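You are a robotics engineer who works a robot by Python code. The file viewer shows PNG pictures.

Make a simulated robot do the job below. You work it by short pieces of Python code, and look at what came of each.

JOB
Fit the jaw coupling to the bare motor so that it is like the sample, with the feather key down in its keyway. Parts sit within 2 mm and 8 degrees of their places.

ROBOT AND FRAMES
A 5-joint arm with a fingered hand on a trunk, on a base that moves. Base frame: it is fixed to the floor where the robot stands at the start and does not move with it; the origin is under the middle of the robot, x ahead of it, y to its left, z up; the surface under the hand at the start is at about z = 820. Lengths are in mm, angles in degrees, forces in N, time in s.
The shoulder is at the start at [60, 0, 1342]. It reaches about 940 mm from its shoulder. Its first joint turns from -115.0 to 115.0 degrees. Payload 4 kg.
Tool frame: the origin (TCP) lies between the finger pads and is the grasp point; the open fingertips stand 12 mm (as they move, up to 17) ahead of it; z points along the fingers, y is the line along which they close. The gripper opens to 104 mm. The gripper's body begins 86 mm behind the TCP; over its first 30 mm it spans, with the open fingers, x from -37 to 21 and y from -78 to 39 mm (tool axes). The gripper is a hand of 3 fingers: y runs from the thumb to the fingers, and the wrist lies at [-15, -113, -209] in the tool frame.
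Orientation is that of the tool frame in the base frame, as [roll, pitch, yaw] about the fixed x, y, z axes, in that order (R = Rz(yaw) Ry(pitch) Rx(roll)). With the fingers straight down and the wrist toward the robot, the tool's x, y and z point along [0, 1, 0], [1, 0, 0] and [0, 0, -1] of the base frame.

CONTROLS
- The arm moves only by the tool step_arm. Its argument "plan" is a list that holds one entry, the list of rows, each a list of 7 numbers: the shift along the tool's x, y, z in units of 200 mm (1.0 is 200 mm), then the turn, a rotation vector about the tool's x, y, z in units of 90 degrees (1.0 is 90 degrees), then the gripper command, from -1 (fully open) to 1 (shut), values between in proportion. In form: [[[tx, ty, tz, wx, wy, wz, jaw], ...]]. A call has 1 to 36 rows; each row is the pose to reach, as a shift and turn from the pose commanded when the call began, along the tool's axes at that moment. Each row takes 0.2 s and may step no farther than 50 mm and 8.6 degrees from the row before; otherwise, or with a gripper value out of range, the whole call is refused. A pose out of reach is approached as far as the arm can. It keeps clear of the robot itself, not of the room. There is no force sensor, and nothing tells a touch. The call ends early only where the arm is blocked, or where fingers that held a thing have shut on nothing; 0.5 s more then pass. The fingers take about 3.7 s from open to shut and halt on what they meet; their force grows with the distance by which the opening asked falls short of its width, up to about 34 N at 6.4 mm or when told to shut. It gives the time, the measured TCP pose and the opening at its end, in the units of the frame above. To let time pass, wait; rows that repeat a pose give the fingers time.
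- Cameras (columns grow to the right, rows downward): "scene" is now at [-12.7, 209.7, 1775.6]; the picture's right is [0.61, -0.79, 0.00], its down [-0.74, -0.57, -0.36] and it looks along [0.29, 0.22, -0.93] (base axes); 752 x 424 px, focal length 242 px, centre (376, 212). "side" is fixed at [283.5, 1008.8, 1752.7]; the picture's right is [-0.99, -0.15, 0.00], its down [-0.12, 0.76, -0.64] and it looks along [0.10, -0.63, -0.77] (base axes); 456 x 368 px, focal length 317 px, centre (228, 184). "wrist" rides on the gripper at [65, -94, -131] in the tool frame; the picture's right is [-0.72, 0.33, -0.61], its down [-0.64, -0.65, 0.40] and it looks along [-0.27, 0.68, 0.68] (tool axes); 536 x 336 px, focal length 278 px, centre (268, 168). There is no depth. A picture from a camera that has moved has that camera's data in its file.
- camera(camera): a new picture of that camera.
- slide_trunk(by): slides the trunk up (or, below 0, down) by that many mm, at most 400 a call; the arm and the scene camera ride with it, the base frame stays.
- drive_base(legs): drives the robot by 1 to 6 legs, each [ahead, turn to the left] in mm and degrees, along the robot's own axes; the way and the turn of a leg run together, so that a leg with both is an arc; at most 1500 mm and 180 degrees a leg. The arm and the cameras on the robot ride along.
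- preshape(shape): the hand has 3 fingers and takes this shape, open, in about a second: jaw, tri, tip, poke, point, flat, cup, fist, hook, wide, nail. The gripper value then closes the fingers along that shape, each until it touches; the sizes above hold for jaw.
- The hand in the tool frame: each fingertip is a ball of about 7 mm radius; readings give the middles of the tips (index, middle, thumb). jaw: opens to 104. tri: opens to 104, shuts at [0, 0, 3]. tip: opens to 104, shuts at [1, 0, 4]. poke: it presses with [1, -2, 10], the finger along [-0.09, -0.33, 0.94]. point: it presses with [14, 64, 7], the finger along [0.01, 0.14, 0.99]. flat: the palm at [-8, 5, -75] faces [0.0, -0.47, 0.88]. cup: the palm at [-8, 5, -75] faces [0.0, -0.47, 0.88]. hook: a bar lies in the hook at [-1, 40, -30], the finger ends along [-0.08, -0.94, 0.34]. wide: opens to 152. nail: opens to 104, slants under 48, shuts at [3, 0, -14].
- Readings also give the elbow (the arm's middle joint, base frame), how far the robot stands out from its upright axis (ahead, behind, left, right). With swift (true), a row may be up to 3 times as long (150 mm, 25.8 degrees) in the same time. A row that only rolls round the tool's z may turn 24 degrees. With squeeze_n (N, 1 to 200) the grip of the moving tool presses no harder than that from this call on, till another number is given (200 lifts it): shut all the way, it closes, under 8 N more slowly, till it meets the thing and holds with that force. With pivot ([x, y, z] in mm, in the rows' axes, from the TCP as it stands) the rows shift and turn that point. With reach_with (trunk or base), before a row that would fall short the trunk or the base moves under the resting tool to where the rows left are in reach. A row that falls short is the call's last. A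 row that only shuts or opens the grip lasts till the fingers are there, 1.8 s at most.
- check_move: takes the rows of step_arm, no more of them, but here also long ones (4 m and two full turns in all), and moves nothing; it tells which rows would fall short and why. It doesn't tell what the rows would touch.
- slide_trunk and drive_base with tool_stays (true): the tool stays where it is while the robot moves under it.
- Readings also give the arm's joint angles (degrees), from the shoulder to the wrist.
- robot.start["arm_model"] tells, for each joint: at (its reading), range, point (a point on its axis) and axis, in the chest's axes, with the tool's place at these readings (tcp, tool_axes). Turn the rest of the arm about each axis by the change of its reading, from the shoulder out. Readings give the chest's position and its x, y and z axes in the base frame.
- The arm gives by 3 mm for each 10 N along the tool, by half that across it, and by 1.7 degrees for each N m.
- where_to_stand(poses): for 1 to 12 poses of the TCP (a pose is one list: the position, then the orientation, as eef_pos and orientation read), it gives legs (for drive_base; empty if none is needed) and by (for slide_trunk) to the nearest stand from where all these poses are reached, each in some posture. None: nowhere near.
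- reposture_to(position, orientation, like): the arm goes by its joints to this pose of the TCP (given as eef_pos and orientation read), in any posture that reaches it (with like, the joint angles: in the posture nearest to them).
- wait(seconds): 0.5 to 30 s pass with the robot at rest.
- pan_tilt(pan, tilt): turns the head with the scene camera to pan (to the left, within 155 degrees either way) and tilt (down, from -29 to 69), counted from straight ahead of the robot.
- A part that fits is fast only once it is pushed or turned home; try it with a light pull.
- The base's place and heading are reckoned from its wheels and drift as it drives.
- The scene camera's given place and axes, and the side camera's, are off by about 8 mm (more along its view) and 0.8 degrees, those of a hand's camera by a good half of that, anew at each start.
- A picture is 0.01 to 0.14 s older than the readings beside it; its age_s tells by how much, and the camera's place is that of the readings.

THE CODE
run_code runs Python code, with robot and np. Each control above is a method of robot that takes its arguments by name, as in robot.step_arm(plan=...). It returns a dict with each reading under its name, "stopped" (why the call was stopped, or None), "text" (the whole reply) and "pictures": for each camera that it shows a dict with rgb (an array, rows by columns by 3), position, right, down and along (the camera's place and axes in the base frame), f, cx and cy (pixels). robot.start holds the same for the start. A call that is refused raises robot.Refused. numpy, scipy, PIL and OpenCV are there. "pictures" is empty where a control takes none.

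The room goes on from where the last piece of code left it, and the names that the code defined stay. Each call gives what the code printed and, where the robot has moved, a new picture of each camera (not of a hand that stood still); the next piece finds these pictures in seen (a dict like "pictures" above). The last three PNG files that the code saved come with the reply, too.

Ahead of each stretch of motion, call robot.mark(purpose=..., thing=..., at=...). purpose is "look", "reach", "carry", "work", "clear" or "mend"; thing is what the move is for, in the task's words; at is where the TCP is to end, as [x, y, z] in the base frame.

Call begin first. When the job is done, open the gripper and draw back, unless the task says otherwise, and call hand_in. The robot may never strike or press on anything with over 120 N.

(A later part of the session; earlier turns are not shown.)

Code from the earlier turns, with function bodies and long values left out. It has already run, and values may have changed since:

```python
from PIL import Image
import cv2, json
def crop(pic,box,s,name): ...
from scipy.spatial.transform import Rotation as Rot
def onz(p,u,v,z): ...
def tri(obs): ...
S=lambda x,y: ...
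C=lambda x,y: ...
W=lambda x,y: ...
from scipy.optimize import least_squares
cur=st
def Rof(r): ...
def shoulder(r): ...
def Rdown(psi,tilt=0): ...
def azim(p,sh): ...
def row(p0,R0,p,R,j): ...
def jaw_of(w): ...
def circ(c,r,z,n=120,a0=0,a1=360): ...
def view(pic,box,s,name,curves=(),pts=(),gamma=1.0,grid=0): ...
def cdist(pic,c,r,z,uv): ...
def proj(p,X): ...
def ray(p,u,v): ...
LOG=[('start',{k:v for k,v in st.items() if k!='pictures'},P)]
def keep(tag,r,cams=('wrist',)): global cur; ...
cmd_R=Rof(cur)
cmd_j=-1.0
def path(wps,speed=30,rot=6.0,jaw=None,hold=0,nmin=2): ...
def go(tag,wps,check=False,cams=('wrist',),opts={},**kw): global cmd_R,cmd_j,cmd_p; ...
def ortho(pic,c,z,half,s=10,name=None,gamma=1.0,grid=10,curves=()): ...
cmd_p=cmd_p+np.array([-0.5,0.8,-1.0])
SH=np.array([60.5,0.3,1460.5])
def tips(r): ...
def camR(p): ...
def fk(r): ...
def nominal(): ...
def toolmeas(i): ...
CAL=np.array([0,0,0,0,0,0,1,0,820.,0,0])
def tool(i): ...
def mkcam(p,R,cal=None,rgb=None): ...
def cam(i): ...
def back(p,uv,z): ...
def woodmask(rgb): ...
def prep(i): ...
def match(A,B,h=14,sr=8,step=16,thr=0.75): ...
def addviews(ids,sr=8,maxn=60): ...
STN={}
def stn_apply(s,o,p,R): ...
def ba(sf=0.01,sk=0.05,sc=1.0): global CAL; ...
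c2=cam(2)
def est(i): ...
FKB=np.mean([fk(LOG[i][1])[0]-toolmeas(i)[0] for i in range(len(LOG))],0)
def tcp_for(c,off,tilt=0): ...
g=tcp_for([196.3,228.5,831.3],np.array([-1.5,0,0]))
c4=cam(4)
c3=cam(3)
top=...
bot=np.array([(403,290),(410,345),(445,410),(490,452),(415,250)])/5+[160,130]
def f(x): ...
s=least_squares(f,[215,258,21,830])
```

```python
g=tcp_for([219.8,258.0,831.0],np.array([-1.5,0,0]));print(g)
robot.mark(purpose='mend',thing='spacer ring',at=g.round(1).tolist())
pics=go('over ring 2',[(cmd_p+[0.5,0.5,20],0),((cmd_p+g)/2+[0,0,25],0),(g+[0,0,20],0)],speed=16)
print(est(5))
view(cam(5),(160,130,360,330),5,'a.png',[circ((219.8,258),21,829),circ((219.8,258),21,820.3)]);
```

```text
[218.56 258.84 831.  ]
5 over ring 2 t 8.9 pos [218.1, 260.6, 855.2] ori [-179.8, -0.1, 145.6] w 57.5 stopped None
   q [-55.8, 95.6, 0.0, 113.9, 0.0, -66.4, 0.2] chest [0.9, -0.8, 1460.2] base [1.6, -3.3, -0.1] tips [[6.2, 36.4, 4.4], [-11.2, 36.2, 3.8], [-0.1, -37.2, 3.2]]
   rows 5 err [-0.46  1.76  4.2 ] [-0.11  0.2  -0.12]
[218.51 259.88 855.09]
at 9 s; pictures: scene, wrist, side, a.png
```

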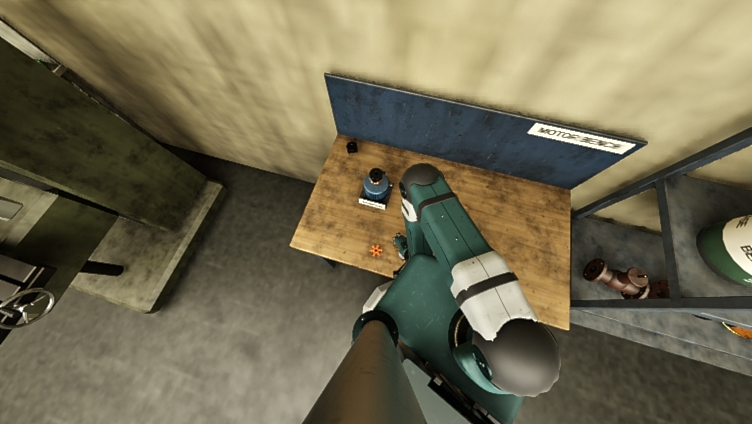

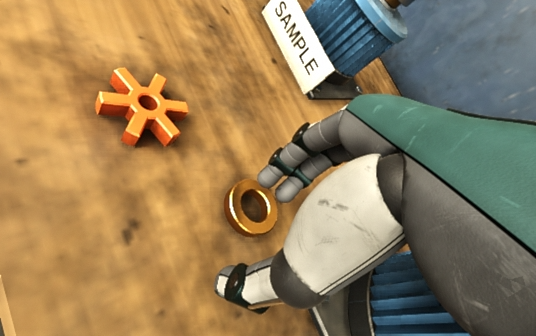

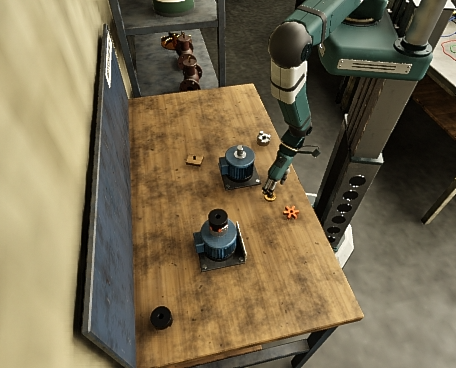

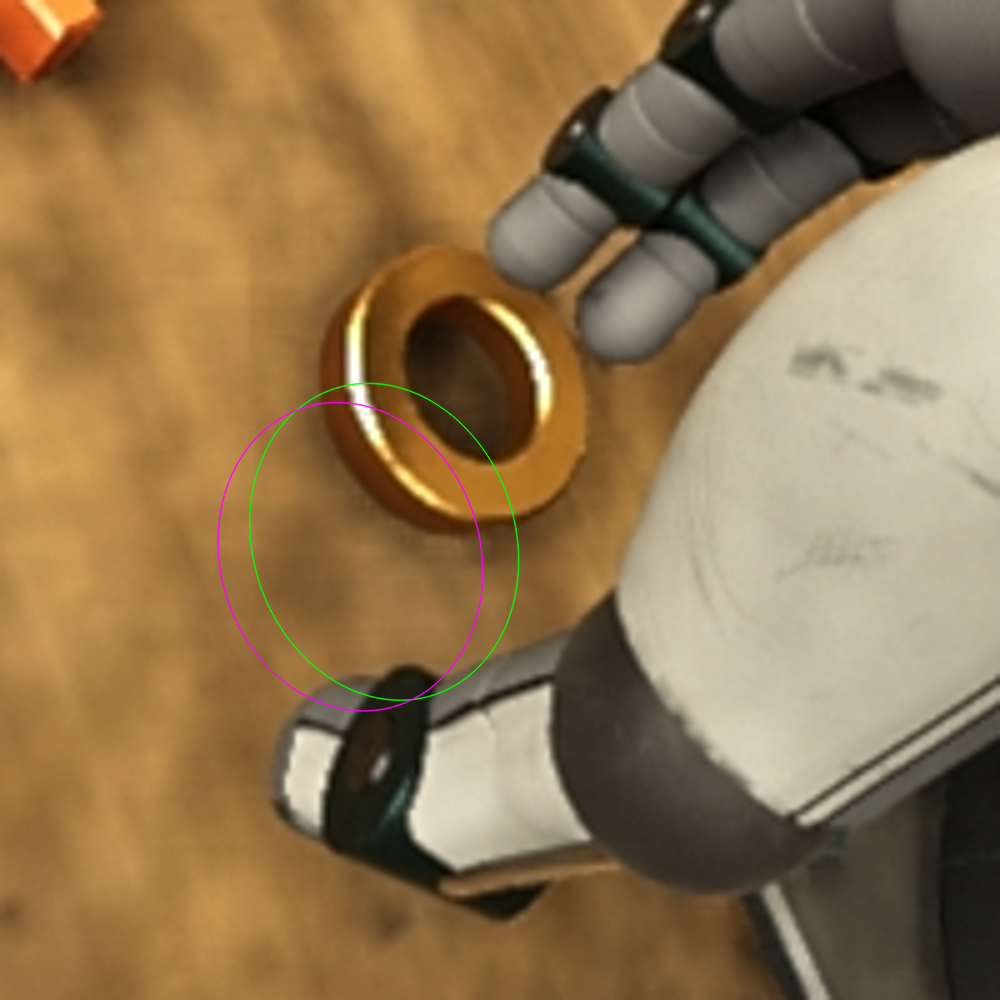

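```python
addviews([5]);ba(sf=1e-4,sk=1e-5,sc=0.4);CAL[7]=0
c5=cam(5)
top=np.array([(362,300),(352,350),(370,430),(430,503),(490,521),(550,500),(585,420),(570,345),(440,245),(400,255)])/5+[160,130]
bot=np.array([(321,370),(335,440),(380,500),(440,532)])/5+[160,130]
def f(x): return np.r_[cdist(c5,x[:2],x[2],x[3],top),cdist(c5,x[:2],x[2],CAL[8],bot)]
s=least_squares(f,[240,288,21,830]);print(s.x,s.fun)
print(tips(cur))
print(LOG[4][1]['text']);print(LOG[5][1]['text'])
view(seen['side'],(240,160,310,225),14,'a.png',pts=list(tips(cur)))
view(seen['wrist'],(160,130,360,330),5,'b.png');
```

```text
{(2, 5): 10, (3, 5): 60, (4, 5): 52}
cal [-2.808, 1.883, 1.182, 0.166, 0.254, 0.473, 1.0, -0.0, 821.071, 0.001, -0.252] 
sd [0.849, 1.11, 1.045, 0.135, 0.127, 0.098, 0.0, 0.0, 1.457, 0.373, 0.372] 
med err 0.06769294232092607 tips [[0.6, -0.4], [-0.5, 0.3], [0.9, 0.1], [-0.0, -1.0]] {0: array([0., 0., 0.])}
last pose corr [[-0.56 -0.77  0.31  0.01 -0.02  0.03]
 [ 0.22 -0.28  0.15  0.06 -0.04  0.03]
 [-0.4   0.18  0.63  0.03 -0.01 -0.02]
 [ 0.44  0.21 -0.91 -0.07  0.02 -0.02]]
[236.7  280.76  20.99 829.09] [ 0.19  0.29  0.15 -0.46 -0.05  0.09  0.04  0.11 -0.14 -0.2  -0.06 -0.15  0.17  0.07]
[[233.53 294.13 850.68]
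 [247.78 284.13 851.25]
 [197.16 229.84 852.13]]
time_s: 7.5
eef_pos: [195.8, 231.8, 839.6]
orientation: [178.6, -0.3, 146.0]
gripper_width: 56.0
shape: jaw
fingertips: [[5.1, 34.5, 3.0], [-11.2, 36.2, 3.8], [-0.1, -37.2, 3.2]]
joint angles: [-56.4, 101.5, 0.0, 114.0, 0.0, -73.8, 0.5]
elbow: [236.9, 268.3, 1359.6]
joints allow a turn about the tool's z of: [0.0, 0.0]
trunk travel left (down, up): [-975.0, 15.0]
robot x, y, heading: [1.6, -3.3, -0.1]
stands out: [317.0, 286.0, 354.0, 326.0]
chest position: [-1.3, -0.5, 1461.6]
chest axes: [[1.0, -0.0001, 0.0004], [0.0001, 1.0, 0.0007], [-0.0004, -0.0007, 1.0]]
head pan, tilt: [37.7, 68.8]
time_s: 8.9
eef_pos: [218.1, 260.6, 855.2]
orientation: [-179.8, -0.1, 145.6]
gripper_width: 57.5
shape: jaw
fingertips: [[6.2, 36.4, 4.4], [-11.2, 36.2, 3.8], [-0.1, -37.2, 3.2]]
joint angles: [-55.8, 95.6, 0.0, 113.9, 0.0, -66.4, 0.2]
elbow: [246.9, 276.9, 1388.1]
joints allow a turn about the tool's z of: [0.0, 0.0]
trunk travel left (down, up): [-975.0, 15.0]
robot x, y, heading: [1.6, -3.3, -0.1]
stands out: [325.0, 286.0, 359.0, 326.0]
chest position: [0.9, -0.8, 1460.2]
chest axes: [[1.0, 0.0, -0.0001], [0.0, 1.0, -0.0004], [0.0001, 0.0004, 1.0]]
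head pan, tilt: [37.7, 68.8]
at 9 s; pictures: a.png, b.png
```

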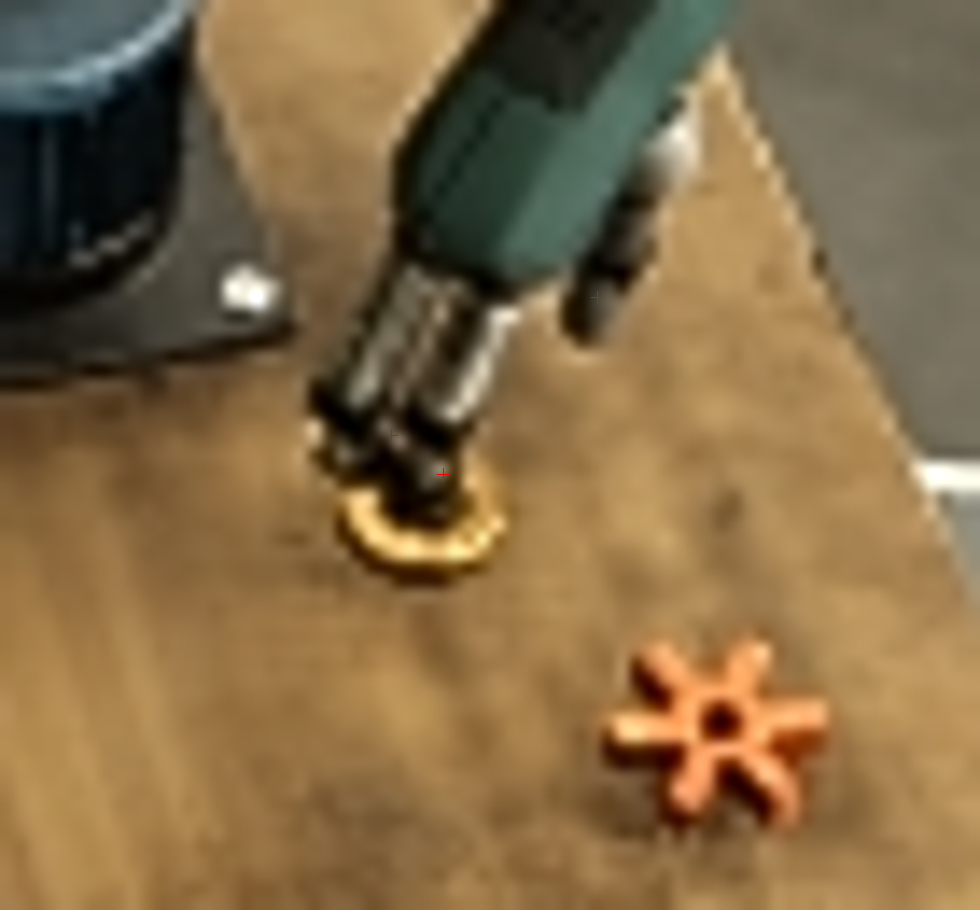

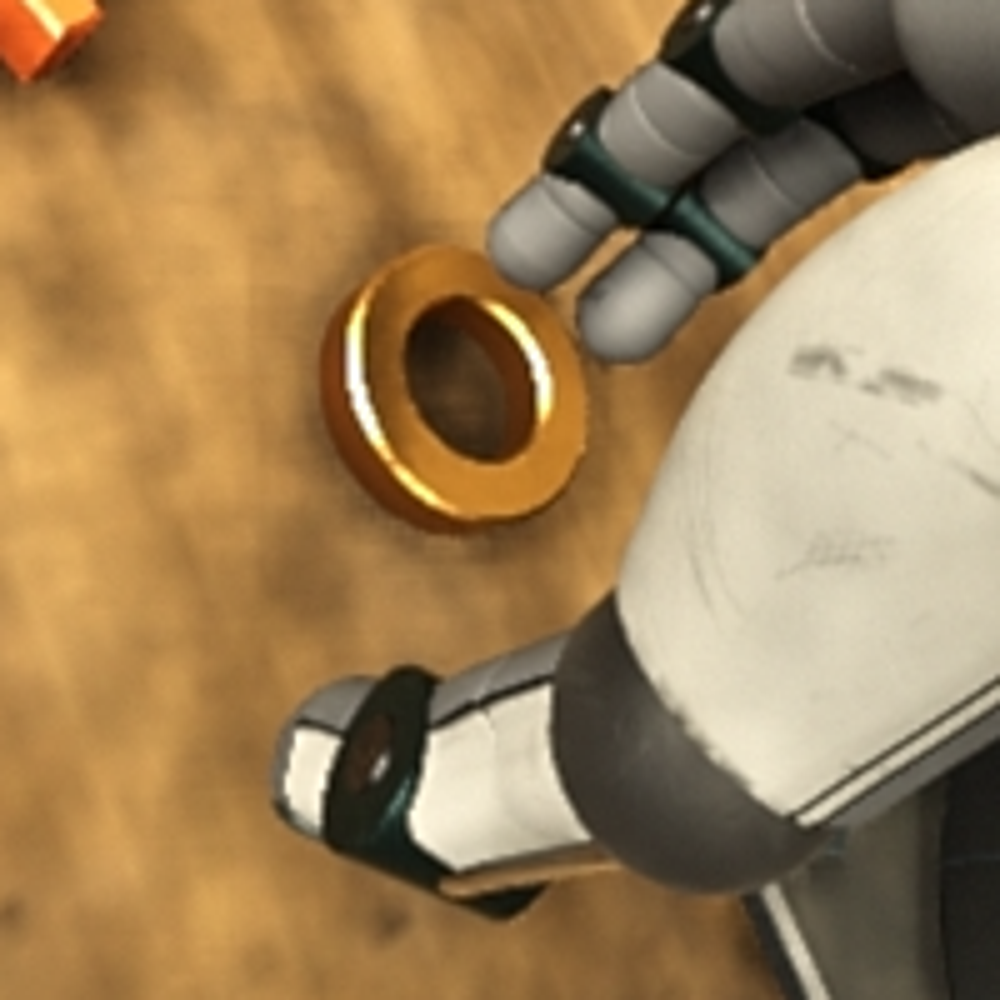

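```python
cmd_p=np.array([218.6,259.6,854.6])
g=tcp_for([236.7,280.8,831.0],np.array([-1.5,0,0]));print(g)
robot.mark(purpose='reach',thing='spacer ring',at=g.round(1).tolist())
pics=go('over ring 3',[(g+[-2,-3,20],0),(g+[0,0,14],0)],speed=9)
print(est(6))
view(cam(6),(160,130,360,330),5,'a.png',[circ((236.7,280.8),21,829),circ((236.7,280.8),21,821)]);
```

```text
[235.46 281.65 831.  ]
6 over ring 3 t 10.2 pos [234.4, 280.7, 842.6] ori [-179.8, 0.0, 145.5] w 57.5 stopped None
   q [-55.5, 95.7, 0.0, 109.4, 0.0, -61.9, 0.0] chest [0.9, -0.9, 1460.2] base [1.6, -3.3, -0.1] tips [[6.2, 36.4, 4.4], [-11.2, 36.2, 3.8], [-0.1, -37.2, 3.2]]
   rows 5 err [-1.06 -0.95 -2.4 ] [-0.16  0.11 -0.03]
[234.49 279.8  843.31]
at 10 s; pictures: scene, wrist, side, a.png
```

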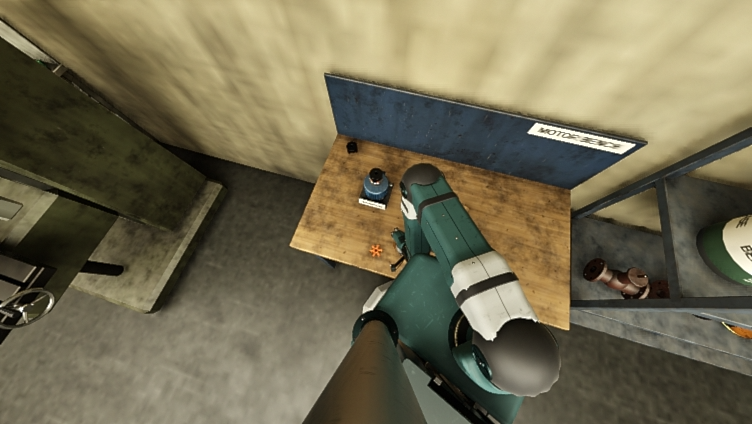

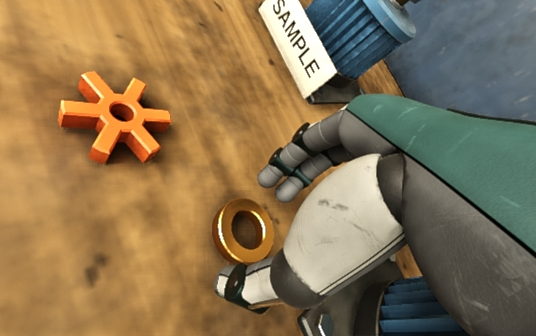

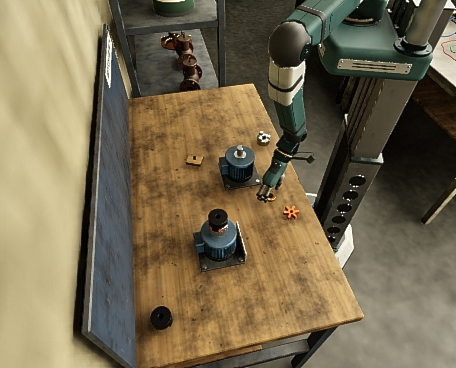

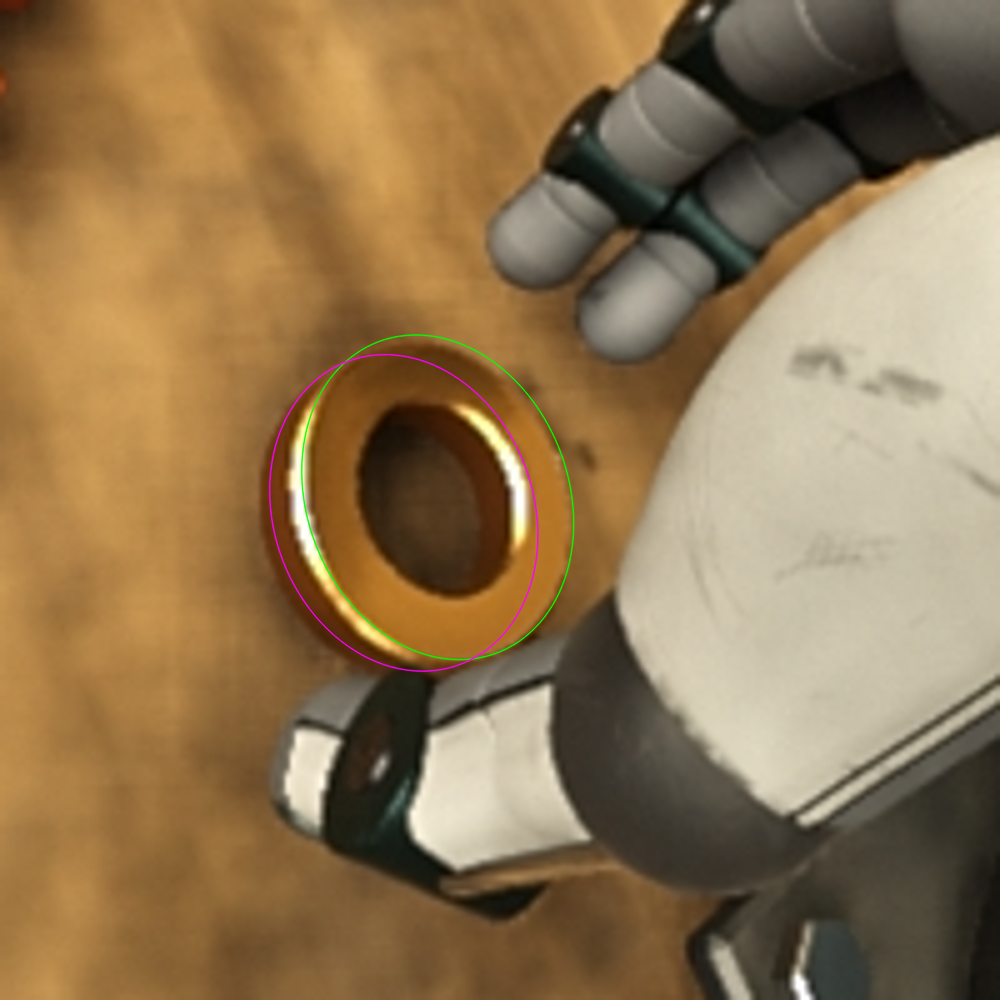

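```python
addviews([6]);ba(sf=1e-4,sk=1e-5,sc=0.4);CAL[7]=0
print(tool(6)[0])
cmd_p=(est(6)+tool(6)[0])/2
def run(tag,rows,p,R,j,cams=('wrist',),**opts):
    global cmd_p,cmd_R,cmd_j
    r=robot.step_arm(plan=[rows],**opts);cmd_p,cmd_R,cmd_j=p,R,j;r['cmd']=(p.copy(),R.copy(),j)
    pics=keep(tag,r,cams);i=len(LOG)-1;STN[i]=station
    print('   rows',len(rows),'est',est(i),'err',est(i)-p,Rot.from_matrix(toolmeas(i)[1]@R.T).as_rotvec(degrees=True))
    return i
station=0
g[2]=CAL[8]+10.3
rows,(p,R),j=path([(g,0)],speed=5)
rows.append(rows[-1][:6]+[1.0])
i=run('grip ring',rows,p,R,1.0,squeeze_n=12)
view(cam(i),(160,130,360,330),5,'a.png',[circ((236.7,280.8),21,829),circ((236.7,280.8),21,821)]);
```

```text
{(2, 6): 9, (3, 6): 58, (4, 6): 41, (5, 6): 53}
cal [-2.725, 1.766, 0.817, 0.133, 0.214, 0.427, 1.0, 0.0, 821.089, 0.029, -0.307] 
sd [0.838, 1.092, 1.026, 0.129, 0.121, 0.094, 0.0, 0.0, 1.403, 0.371, 0.371] 
med err 0.08248925930254628 tips [[0.6, -0.4], [-0.5, 0.2], [1.0, 0.1], [-0.0, -1.1]] {0: array([0., 0., 0.])}
last pose corr [[ 0.08 -0.44  0.11  0.04 -0.01  0.03]
 [-0.63 -0.06  0.53  0.02  0.   -0.02]
 [ 0.26  0.06 -1.14 -0.07  0.03 -0.02]
 [ 0.52  0.56  0.58  0.03 -0.03 -0.02]]
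[234.82 280.6  843.83]
7 grip ring t 13.1 pos [237.1, 284.3, 832.5] ori [179.9, 0.1, 145.5] w 34.3 stopped None
   q [-55.5, 97.3, 0.0, 106.8, 0.0, -61.1, 0.1] chest [0.7, -1.2, 1460.2] base [1.6, -3.3, -0.1] tips [[5.4, 22.5, 3.6], [-10.6, 23.0, 4.6], [0.1, -26.6, 2.9]]
   rows 5 est [236.93 283.85 832.48] err [1.47 2.2  1.09] [-0.04 -0.08  0.03]
at 13 s; pictures: scene, wrist, side, a.png
```

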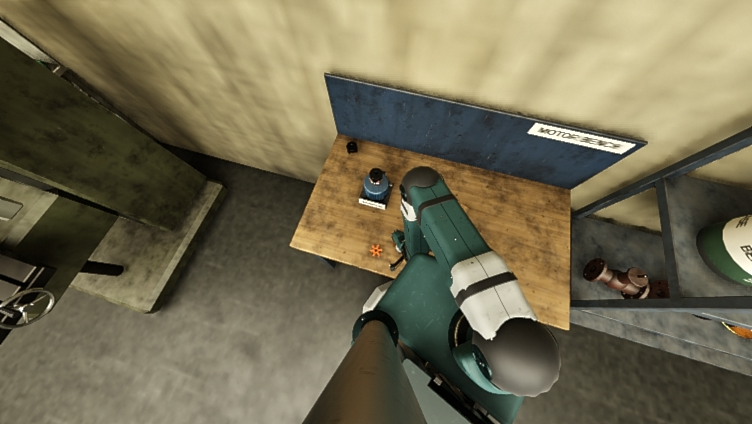

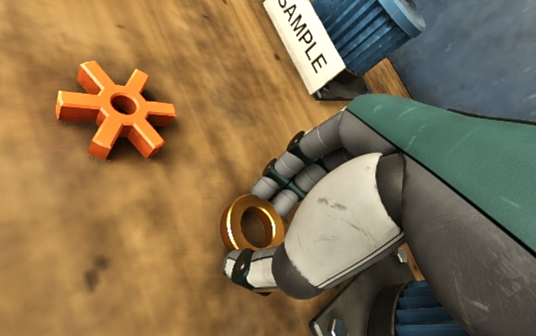

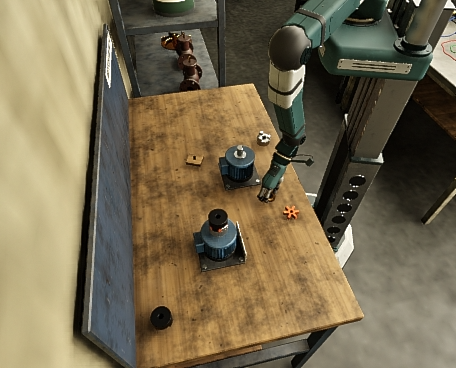

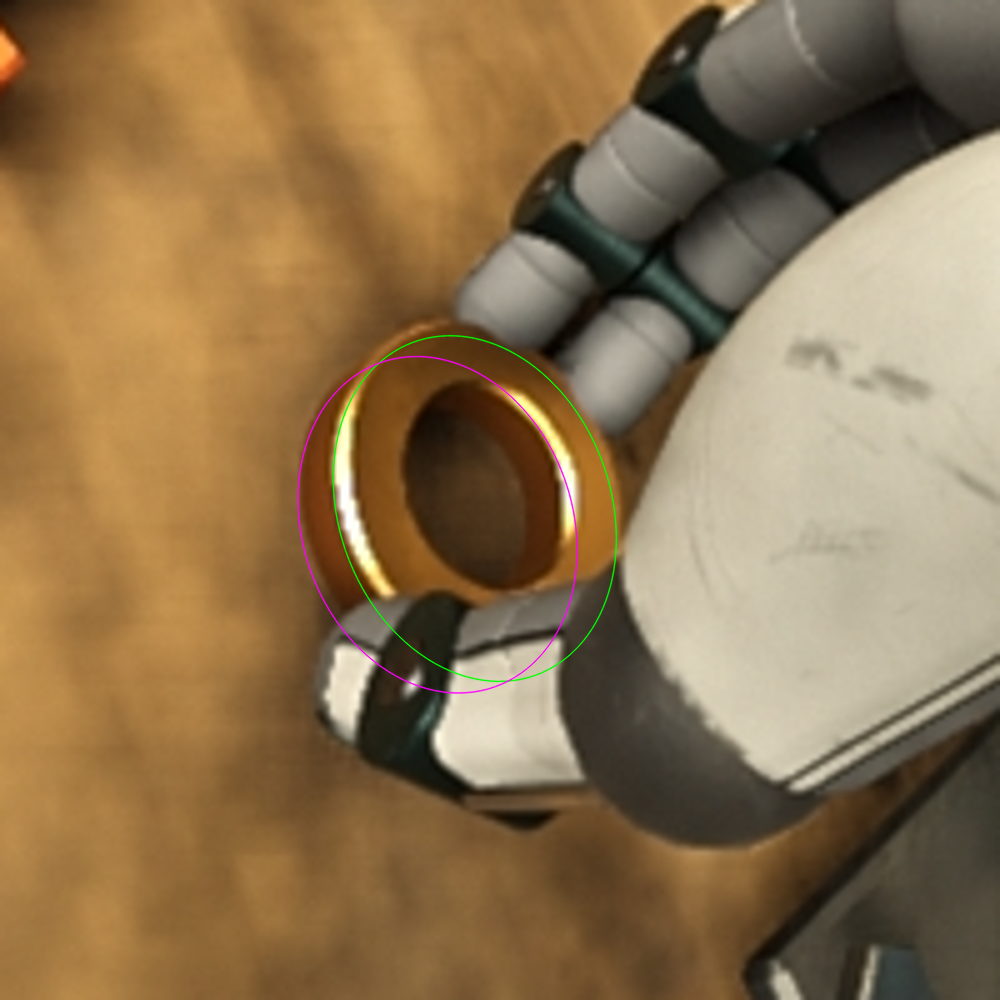

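```python
cmd_p=cmd_p+[0.7,1.0,0.3]
robot.mark(purpose='carry',thing='spacer ring',at=[364,185,934])
def chain(*parts):
    """parts: (wps, kwargs) run one after the other in one call"""
    global cmd_p,cmd_R,cmd_j
    sv=(cmd_p,cmd_R,cmd_j);out=[]
    for wps,kw in parts:
        rows,(p,R),j=path(wps,**kw)
        for r_ in rows:
            pp=cmd_p+cmd_R@np.array(r_[:3])*200;RR=cmd_R@Rot.from_rotvec(np.array(r_[3:6])*90,degrees=True).as_matrix()
            out.append(row(sv[0],sv[1],pp,RR,r_[6]))
        cmd_p,cmd_R,cmd_j=p,R,j
    cmd_p,cmd_R,cmd_j=sv
    return out,p,R,j
rows,p,R,j=chain(([(cmd_p+[0,0,24],0)],dict(speed=8)))
i=run('lift ring',rows,p,R,j)
view(cam(i),(200,170,310,280),9,'a.png');
```

```text
8 lift ring t 14.4 pos [236.2, 283.5, 856.0] ori [-180.0, 0.1, 145.5] w 33.5 stopped None
   q [-55.5, 93.6, 0.0, 111.5, 0.0, -62.0, 0.0] chest [0.8, -1.0, 1460.2] base [1.6, -3.3, -0.1] tips [[5.4, 22.5, 3.6], [-10.6, 23.0, 4.6], [0.1, -26.6, 2.9]]
   rows 4 est [236.09 282.5  855.97] err [-0.07 -0.15  0.28] [-0.08  0.03  0.05]
at 14 s; pictures: scene, wrist, side, a.png
```

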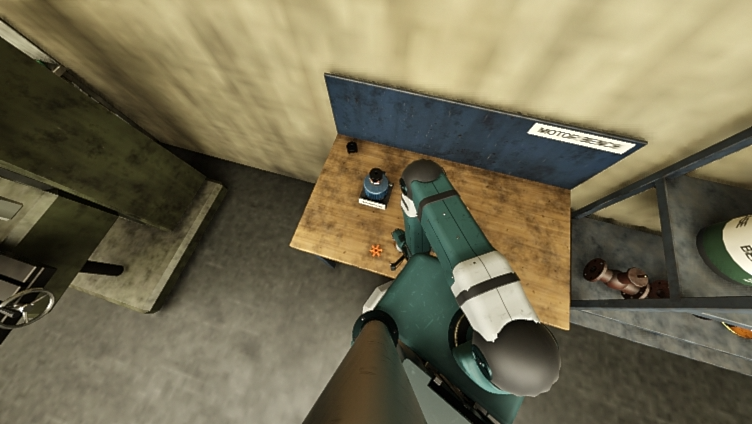

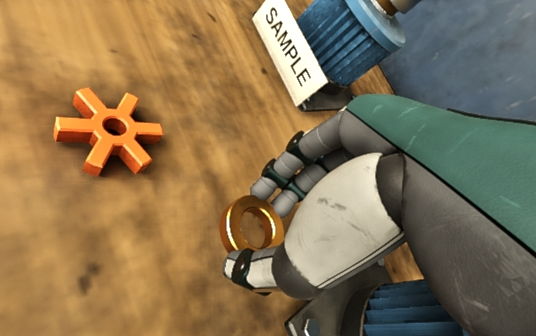

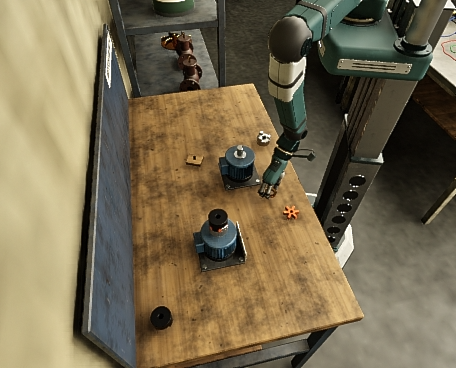

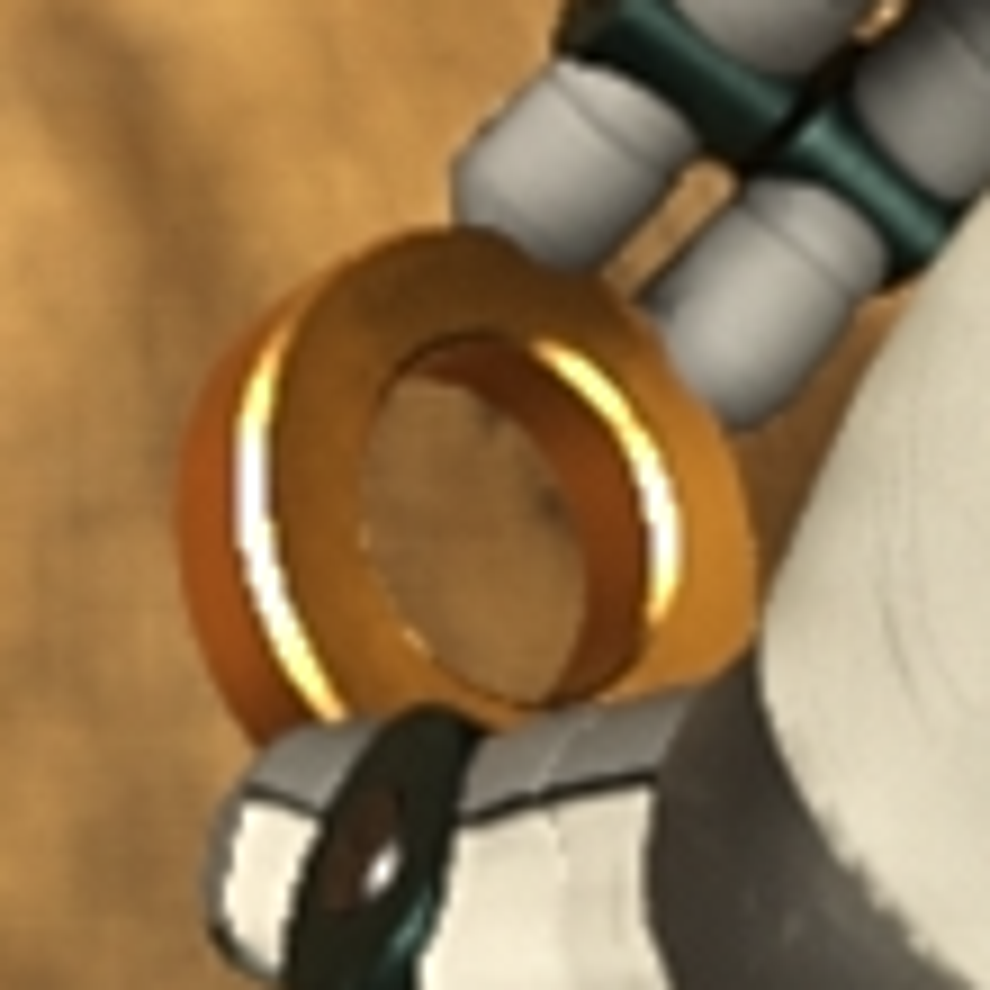

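```python
rows,p,R,j=chain(([((248,276,950),0),((300,240,1015),0),((364,185,1020),0)],dict(speed=28)))
print(robot.check_move(plan=[rows])['text'])
i=run('over shaft',rows,p,R,j)
addviews([7,8,9]);ba(sf=1e-4,sk=1e-5,sc=0.4);CAL[7]=0
view(cam(i),(110,160,310,320),6,'a.png');
```

```text
every row is in reach
fingertips at the last pose, as now bent (base frame): [[382.0, 201.0, 1015.0], [390.0, 186.0, 1015.0], [341.0, 172.0, 1016.0]]
9 over shaft t 17.4 pos [362.6, 186.5, 1018.8] ori [-179.9, 0.0, 118.9] w 33.5 stopped None
   q [-29.0, 63.9, 0.0, 135.0, 0.0, -55.8, 0.2] chest [0.9, -1.1, 1460.2] base [1.6, -3.3, -0.1] tips [[5.4, 22.5, 3.6], [-10.6, 23.0, 4.6], [0.1, -26.6, 2.9]]
   rows 13 est [ 363.13  185.42 1018.94] err [-0.87  0.42 -1.06] [-0.01  0.12  0.01]
{(2, 7): 10, (3, 7): 48, (4, 7): 40, (5, 7): 46, (6, 7): 48, (2, 8): 11, (3, 8): 60, (4, 8): 42, (5, 8): 58, (6, 8): 57, (7, 8): 50, (0, 9): 60, (1, 9): 60, (2, 9): 60}
cal [-2.862, 1.592, 0.656, 0.186, 0.166, 0.442, 1.0, 0.0, 821.273, 0.089, -0.416] 
sd [0.762, 0.958, 0.904, 0.112, 0.102, 0.088, 0.0, 0.0, 1.176, 0.36, 0.353] 
med err 0.08293978111804805 tips [[0.7, -0.5], [-0.4, 0.2], [1.1, 0.0], [0.1, -1.2]] {0: array([0., 0., 0.])}
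last pose corr [[ 0.58  0.76  0.39  0.03 -0.07  0.  ]
 [-0.46 -0.53  0.33  0.03  0.1  -0.02]
 [-0.41 -0.21  0.36 -0.04  0.04 -0.  ]
 [ 0.17 -0.53  0.86  0.09 -0.05  0.01]]
at 17 s; pictures: scene, wrist, side, a.png
```

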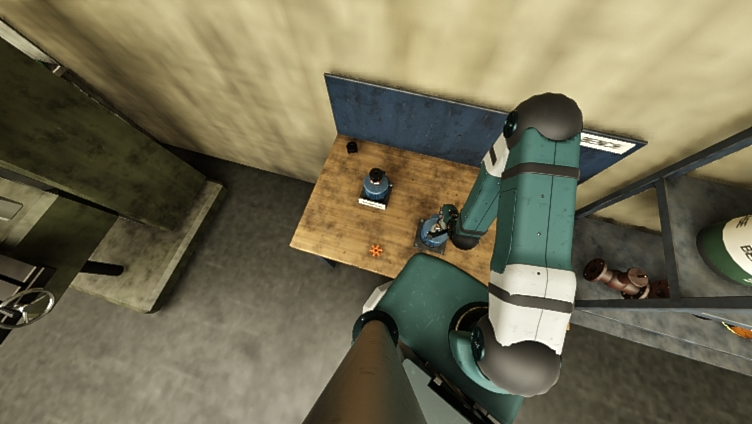

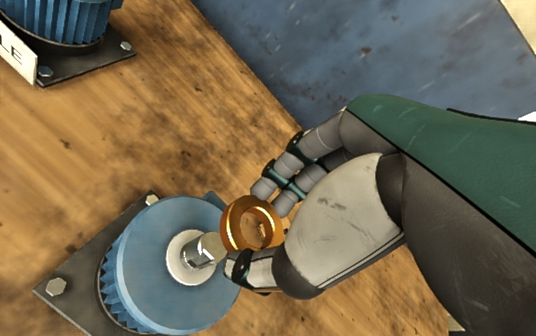

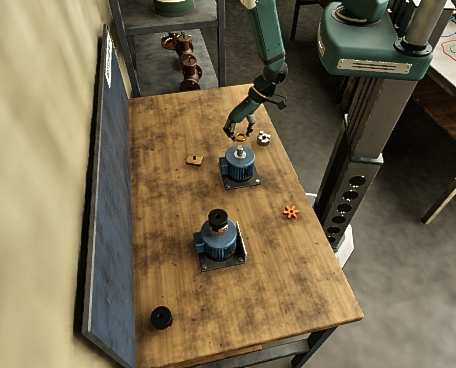

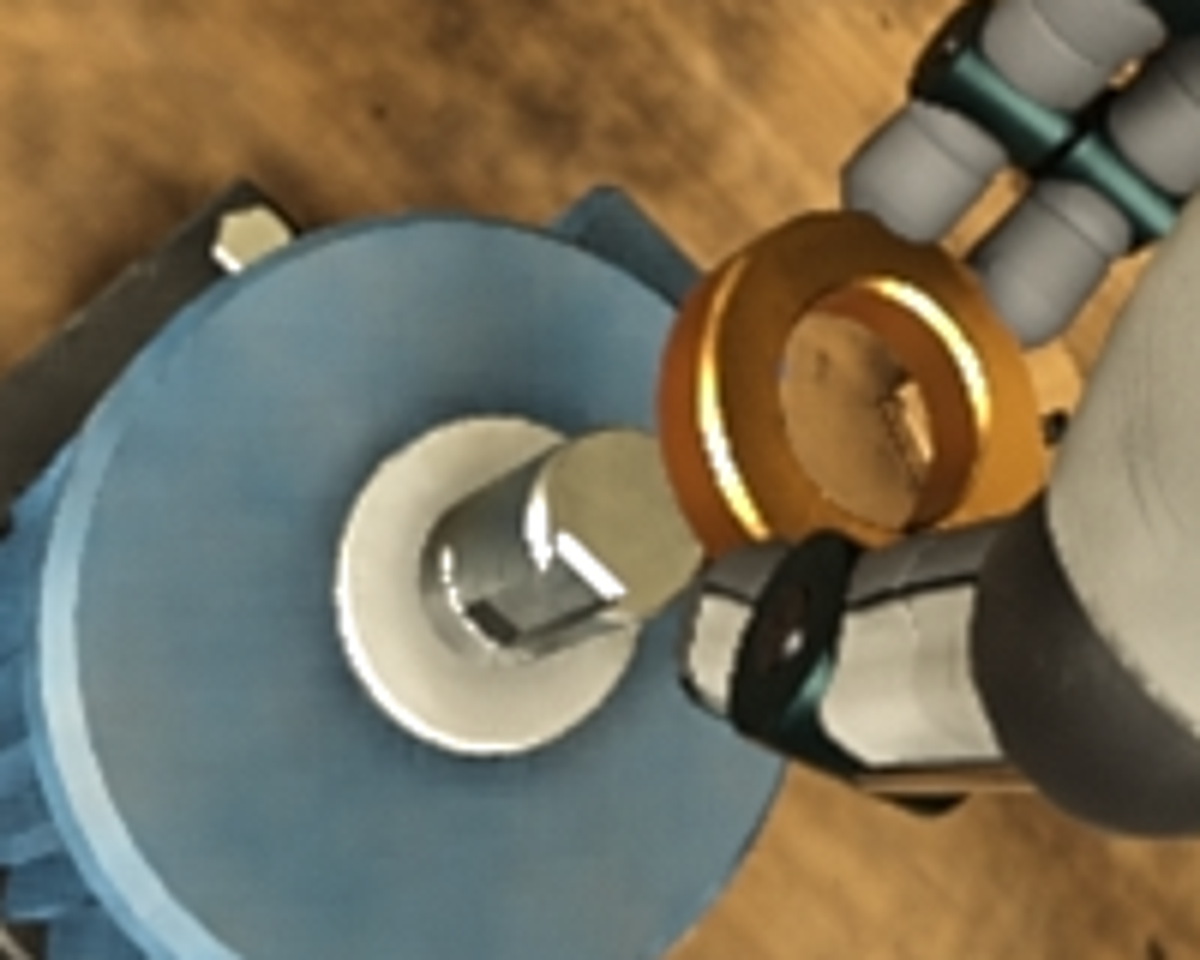

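```python
from scipy.ndimage import map_coordinates
def edges(pic,X,T,rng=2.0,thr=6,sign=0):
    """nearest strong edge along the normal of projected points X with tangents T"""
    q=proj(pic,X);t=proj(pic,X+0.05*T)-q;t/=np.linalg.norm(t,axis=1)[:,None];n=np.stack([t[:,1],-t[:,0]],1)
    s=np.arange(-rng-0.5,rng+0.51,0.125);a=pic['rgb'].astype(float)
    pr=0
    for dt in (-0.7,0,0.7):
        uv=q[:,None]+n[:,None]*s[None,:,None]+t[:,None]*dt-0.5
        pr=pr+np.stack([map_coordinates(a[...,c],[uv[...,1],uv[...,0]],order=3,mode='nearest') for c in range(3)],-1)/3
    d=pr[:,8:]-pr[:,:-8];g=np.linalg.norm(d,axis=-1)
    if sign: g=g*(np.sign(d.sum(-1))==sign)
    k=g.argmax(1);ok=(g.max(1)>thr)&(k>0)&(k<g.shape[1]-1)
    return q+n*s[4:-4][k][:,None],n,ok
def arc(c,r,z,a0,a1,n=None):
    n=n or max(3,int(abs(a1-a0)*np.pi/180*20/1.5));a=np.radians(np.linspace(a0,a1,n))
    return np.stack([c[0]+r*np.cos(a),c[1]+r*np.sin(a),np.full(n,z)],1),np.stack([-np.sin(a),np.cos(a),0*a],1)
def seg(A,B,n=8):
    A=np.array(A,float);B=np.array(B,float);return A+np.linspace(0,1,n)[:,None]*(B-A),np.tile((B-A)/np.linalg.norm(B-A),(n,1))
def efit(model,x0,sig=None,rngs=(3,2,1.25),show=None,verbose=True):
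    x=np.array(x0,float);x0=x.copy();sig=np.full(len(x),100.) if sig is None else np.array(sig,float)
    for rg in rngs:
        E=[edges(m[0],m[1],m[2],rg,sign=m[3] if len(m)>3 else 0) for m in model(x)]
        def f(x): return np.concatenate([((proj(m[0],m[1])-e[0])*e[1]).sum(1)[e[2]]/0.3 for m,e in zip(model(x),E)]+[(x-x0)/sig])
        s=least_squares(f,x,loss='soft_l1',f_scale=1.0);x=s.x
    if verbose: print('fit',x,'sd',np.sqrt(np.diag(np.linalg.inv(s.jac.T@s.jac))),'med px',np.median(np.abs(s.fun))*.3)
    if show:
        ms=model(x);out=[]
        for pic in {id(m[0]['rgb']):m[0] for m in ms}.values():
            sel=[(m,e) for m,e in zip(ms,E) if m[0]['rgb'] is pic['rgb']];q=np.vstack([proj(m[0],m[1]) for m,e in sel])
            c=(q.min(0)+q.max(0))/2;h=int((q.max(0)-q.min(0)).max()/2+10);box=(int(c[0])-h,int(c[1])-h,int(c[0])+h,int(c[1])+h);sc=max(1,700//(2*h))
            im=view(pic,box,sc,None)
            for m,e in sel:
                cv2.polylines(im,[np.round((proj(m[0],m[1])-box[:2])*sc*16).astype(np.int32)],False,(0,255,0),1,cv2.LINE_AA,4)
                for u in e[0][e[2]]: cv2.circle(im,tuple(np.round((u-box[:2])*sc).astype(int).tolist()),2,(255,0,0),-1)
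            out.append(cv2.resize(im,(700,700)))
        Image.fromarray(np.hstack(out[-3:])).save(show)
    return x
c2,c9=cam(2),cam(9)
print(tri([(c2,254,242.3),(c9,110+622/6,160+528/6)]),tri([(c2,231.6,251.7),(c9,110+492/6,160+584/6)]))
def mm(x):
    c=x[:2]
    return [(c2,*arc(c,x[2],x[3],-110,120)),(c9,*arc(c,x[2],x[3],50,115)),(c9,*arc(c,x[2],x[3],-115,-50)),
            (c2,*arc(c,x[4],x[5],45,100)),(c9,*arc(c,x[4],x[5],35,90)),(c9,*arc(c,x[4],x[5],-100,-50)),(c2,*arc(c,x[4],x[5],-85,-40)),
            (c2,*arc(c,x[4],x[5]-x[6],115,260)),(c9,*arc(c,x[4],x[5]-x[6],105,245)),
            (c2,*arc(c,x[7],x[8],50,110)),(c9,*arc(c,x[7],x[8],50,110)),(c9,*arc(c,x[7],x[8],-85,-65))]
xm=efit(mm,[364.5,183.5,12,956,23,922,2,58,916],sig=[99,99,99,99,99,99,2,99,99],show='a.png')
def toolcam(i): return mkcam(np.zeros(3),np.eye(3),rgb=LOG[i][2]['wrist']['rgb'])
def place(x,XT):
    Q=Rot.from_rotvec([x[3],x[4],0],degrees=True).as_matrix();return XT[0]@Q.T+x[:3],XT[1]@Q.T
t9=toolcam(9)
def rm(x):
    o=(0,0)
    return [(t9,*place(x,a)) for a in [arc(o,21,0,40,200),arc(o,21,x[6],-55,25),arc(o,x[5],x[6],70,175),arc(o,x[5]+0.3,0,-130,30)]]
xr=efit(rm,[-1.8,-1,3.3,0,0,12.6,8],sig=[9,9,9,9,9,1,1],show='b.png')
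```

```text
(array([361.27, 183.7 , 962.49]), [array([0.21, 0.43]), array([-0.26, -0.48])]) (array([359.96, 183.89, 928.15]), [array([0.03, 0.07]), array([-0.03, -0.07])])
fit [360.64 184.07  11.01 964.94  21.9  929.78   0.98  55.35 919.17] sd [0.26 0.04 0.06 0.37 0.08 0.54 0.37 0.17 0.65] med px 0.12960920205814422
fit [-0.76 -2.5   2.12  0.44 -1.35 11.71  7.76] sd [0.25 0.4  0.54 0.4  0.31 0.1  0.23] med px 0.14913291034149706
at 17 s; pictures: a.png, b.png
```

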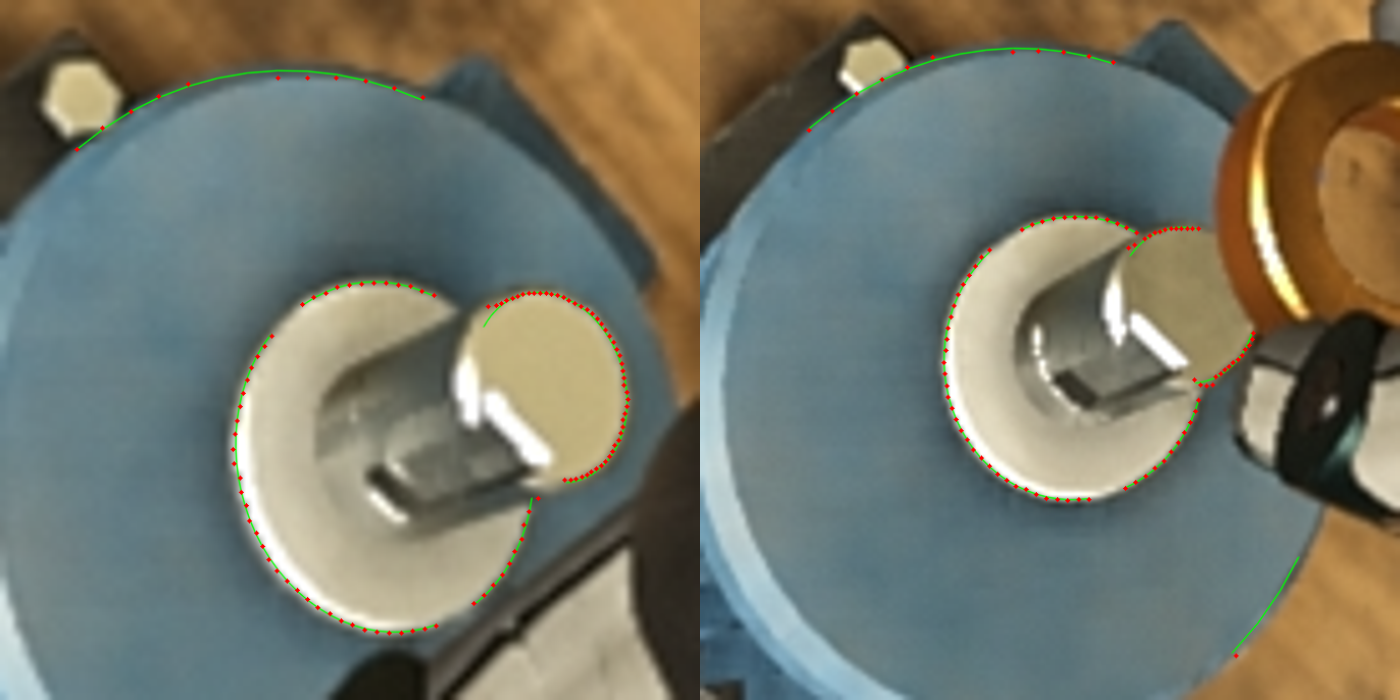

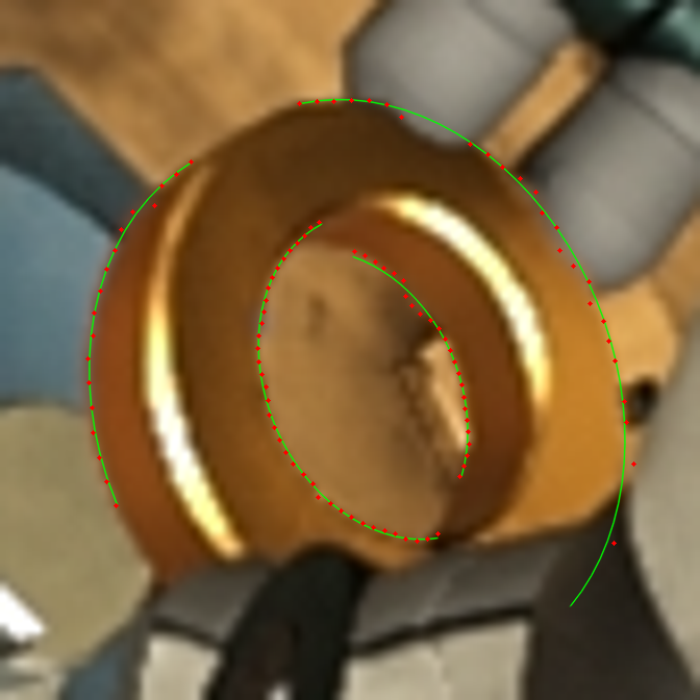

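```python
c0,c1,c3,c5=cam(0),cam(1),cam(3),cam(5)
print(tri([(c0,447/5,100/5),(c1,37.5,111.5)]))
X=tri([(c0,447/5,100/5),(c1,37.5,111.5)])[0]
sc=X[:2]
def sm(sc): return [circ(sc,28,X[2]),circ(sc,28,937.5),circ(sc,21,929.5),circ(sc,22,927.5),circ(sc,28,965),circ(sc,55.3,924)]
Image.fromarray(np.hstack([view(c0,(0,0,130,150),5,None,sm(sc)),view(c1,(0,80,130,230),5,None,sm(sc))])).save('a.png')
Image.fromarray(np.vstack([view(c3,(280,0,400,70),8,None,sm(sc)),view(c2,(65,0,185,70),8,None,sm(sc))])).save('b.png')
Image.fromarray(np.hstack([ortho(c,xm[:2],827,110,3.2,grid=20) for c in (c2,c9)])).save('c.png')
print(tool(7)[0])
```

```text
(array([ 384.47,  512.88, 1004.32]), [array([0.42, 0.28]), array([-0.42, -0.18])])
[236.35 283.79 832.73]
at 17 s; pictures: a.png, b.png, c.png
```

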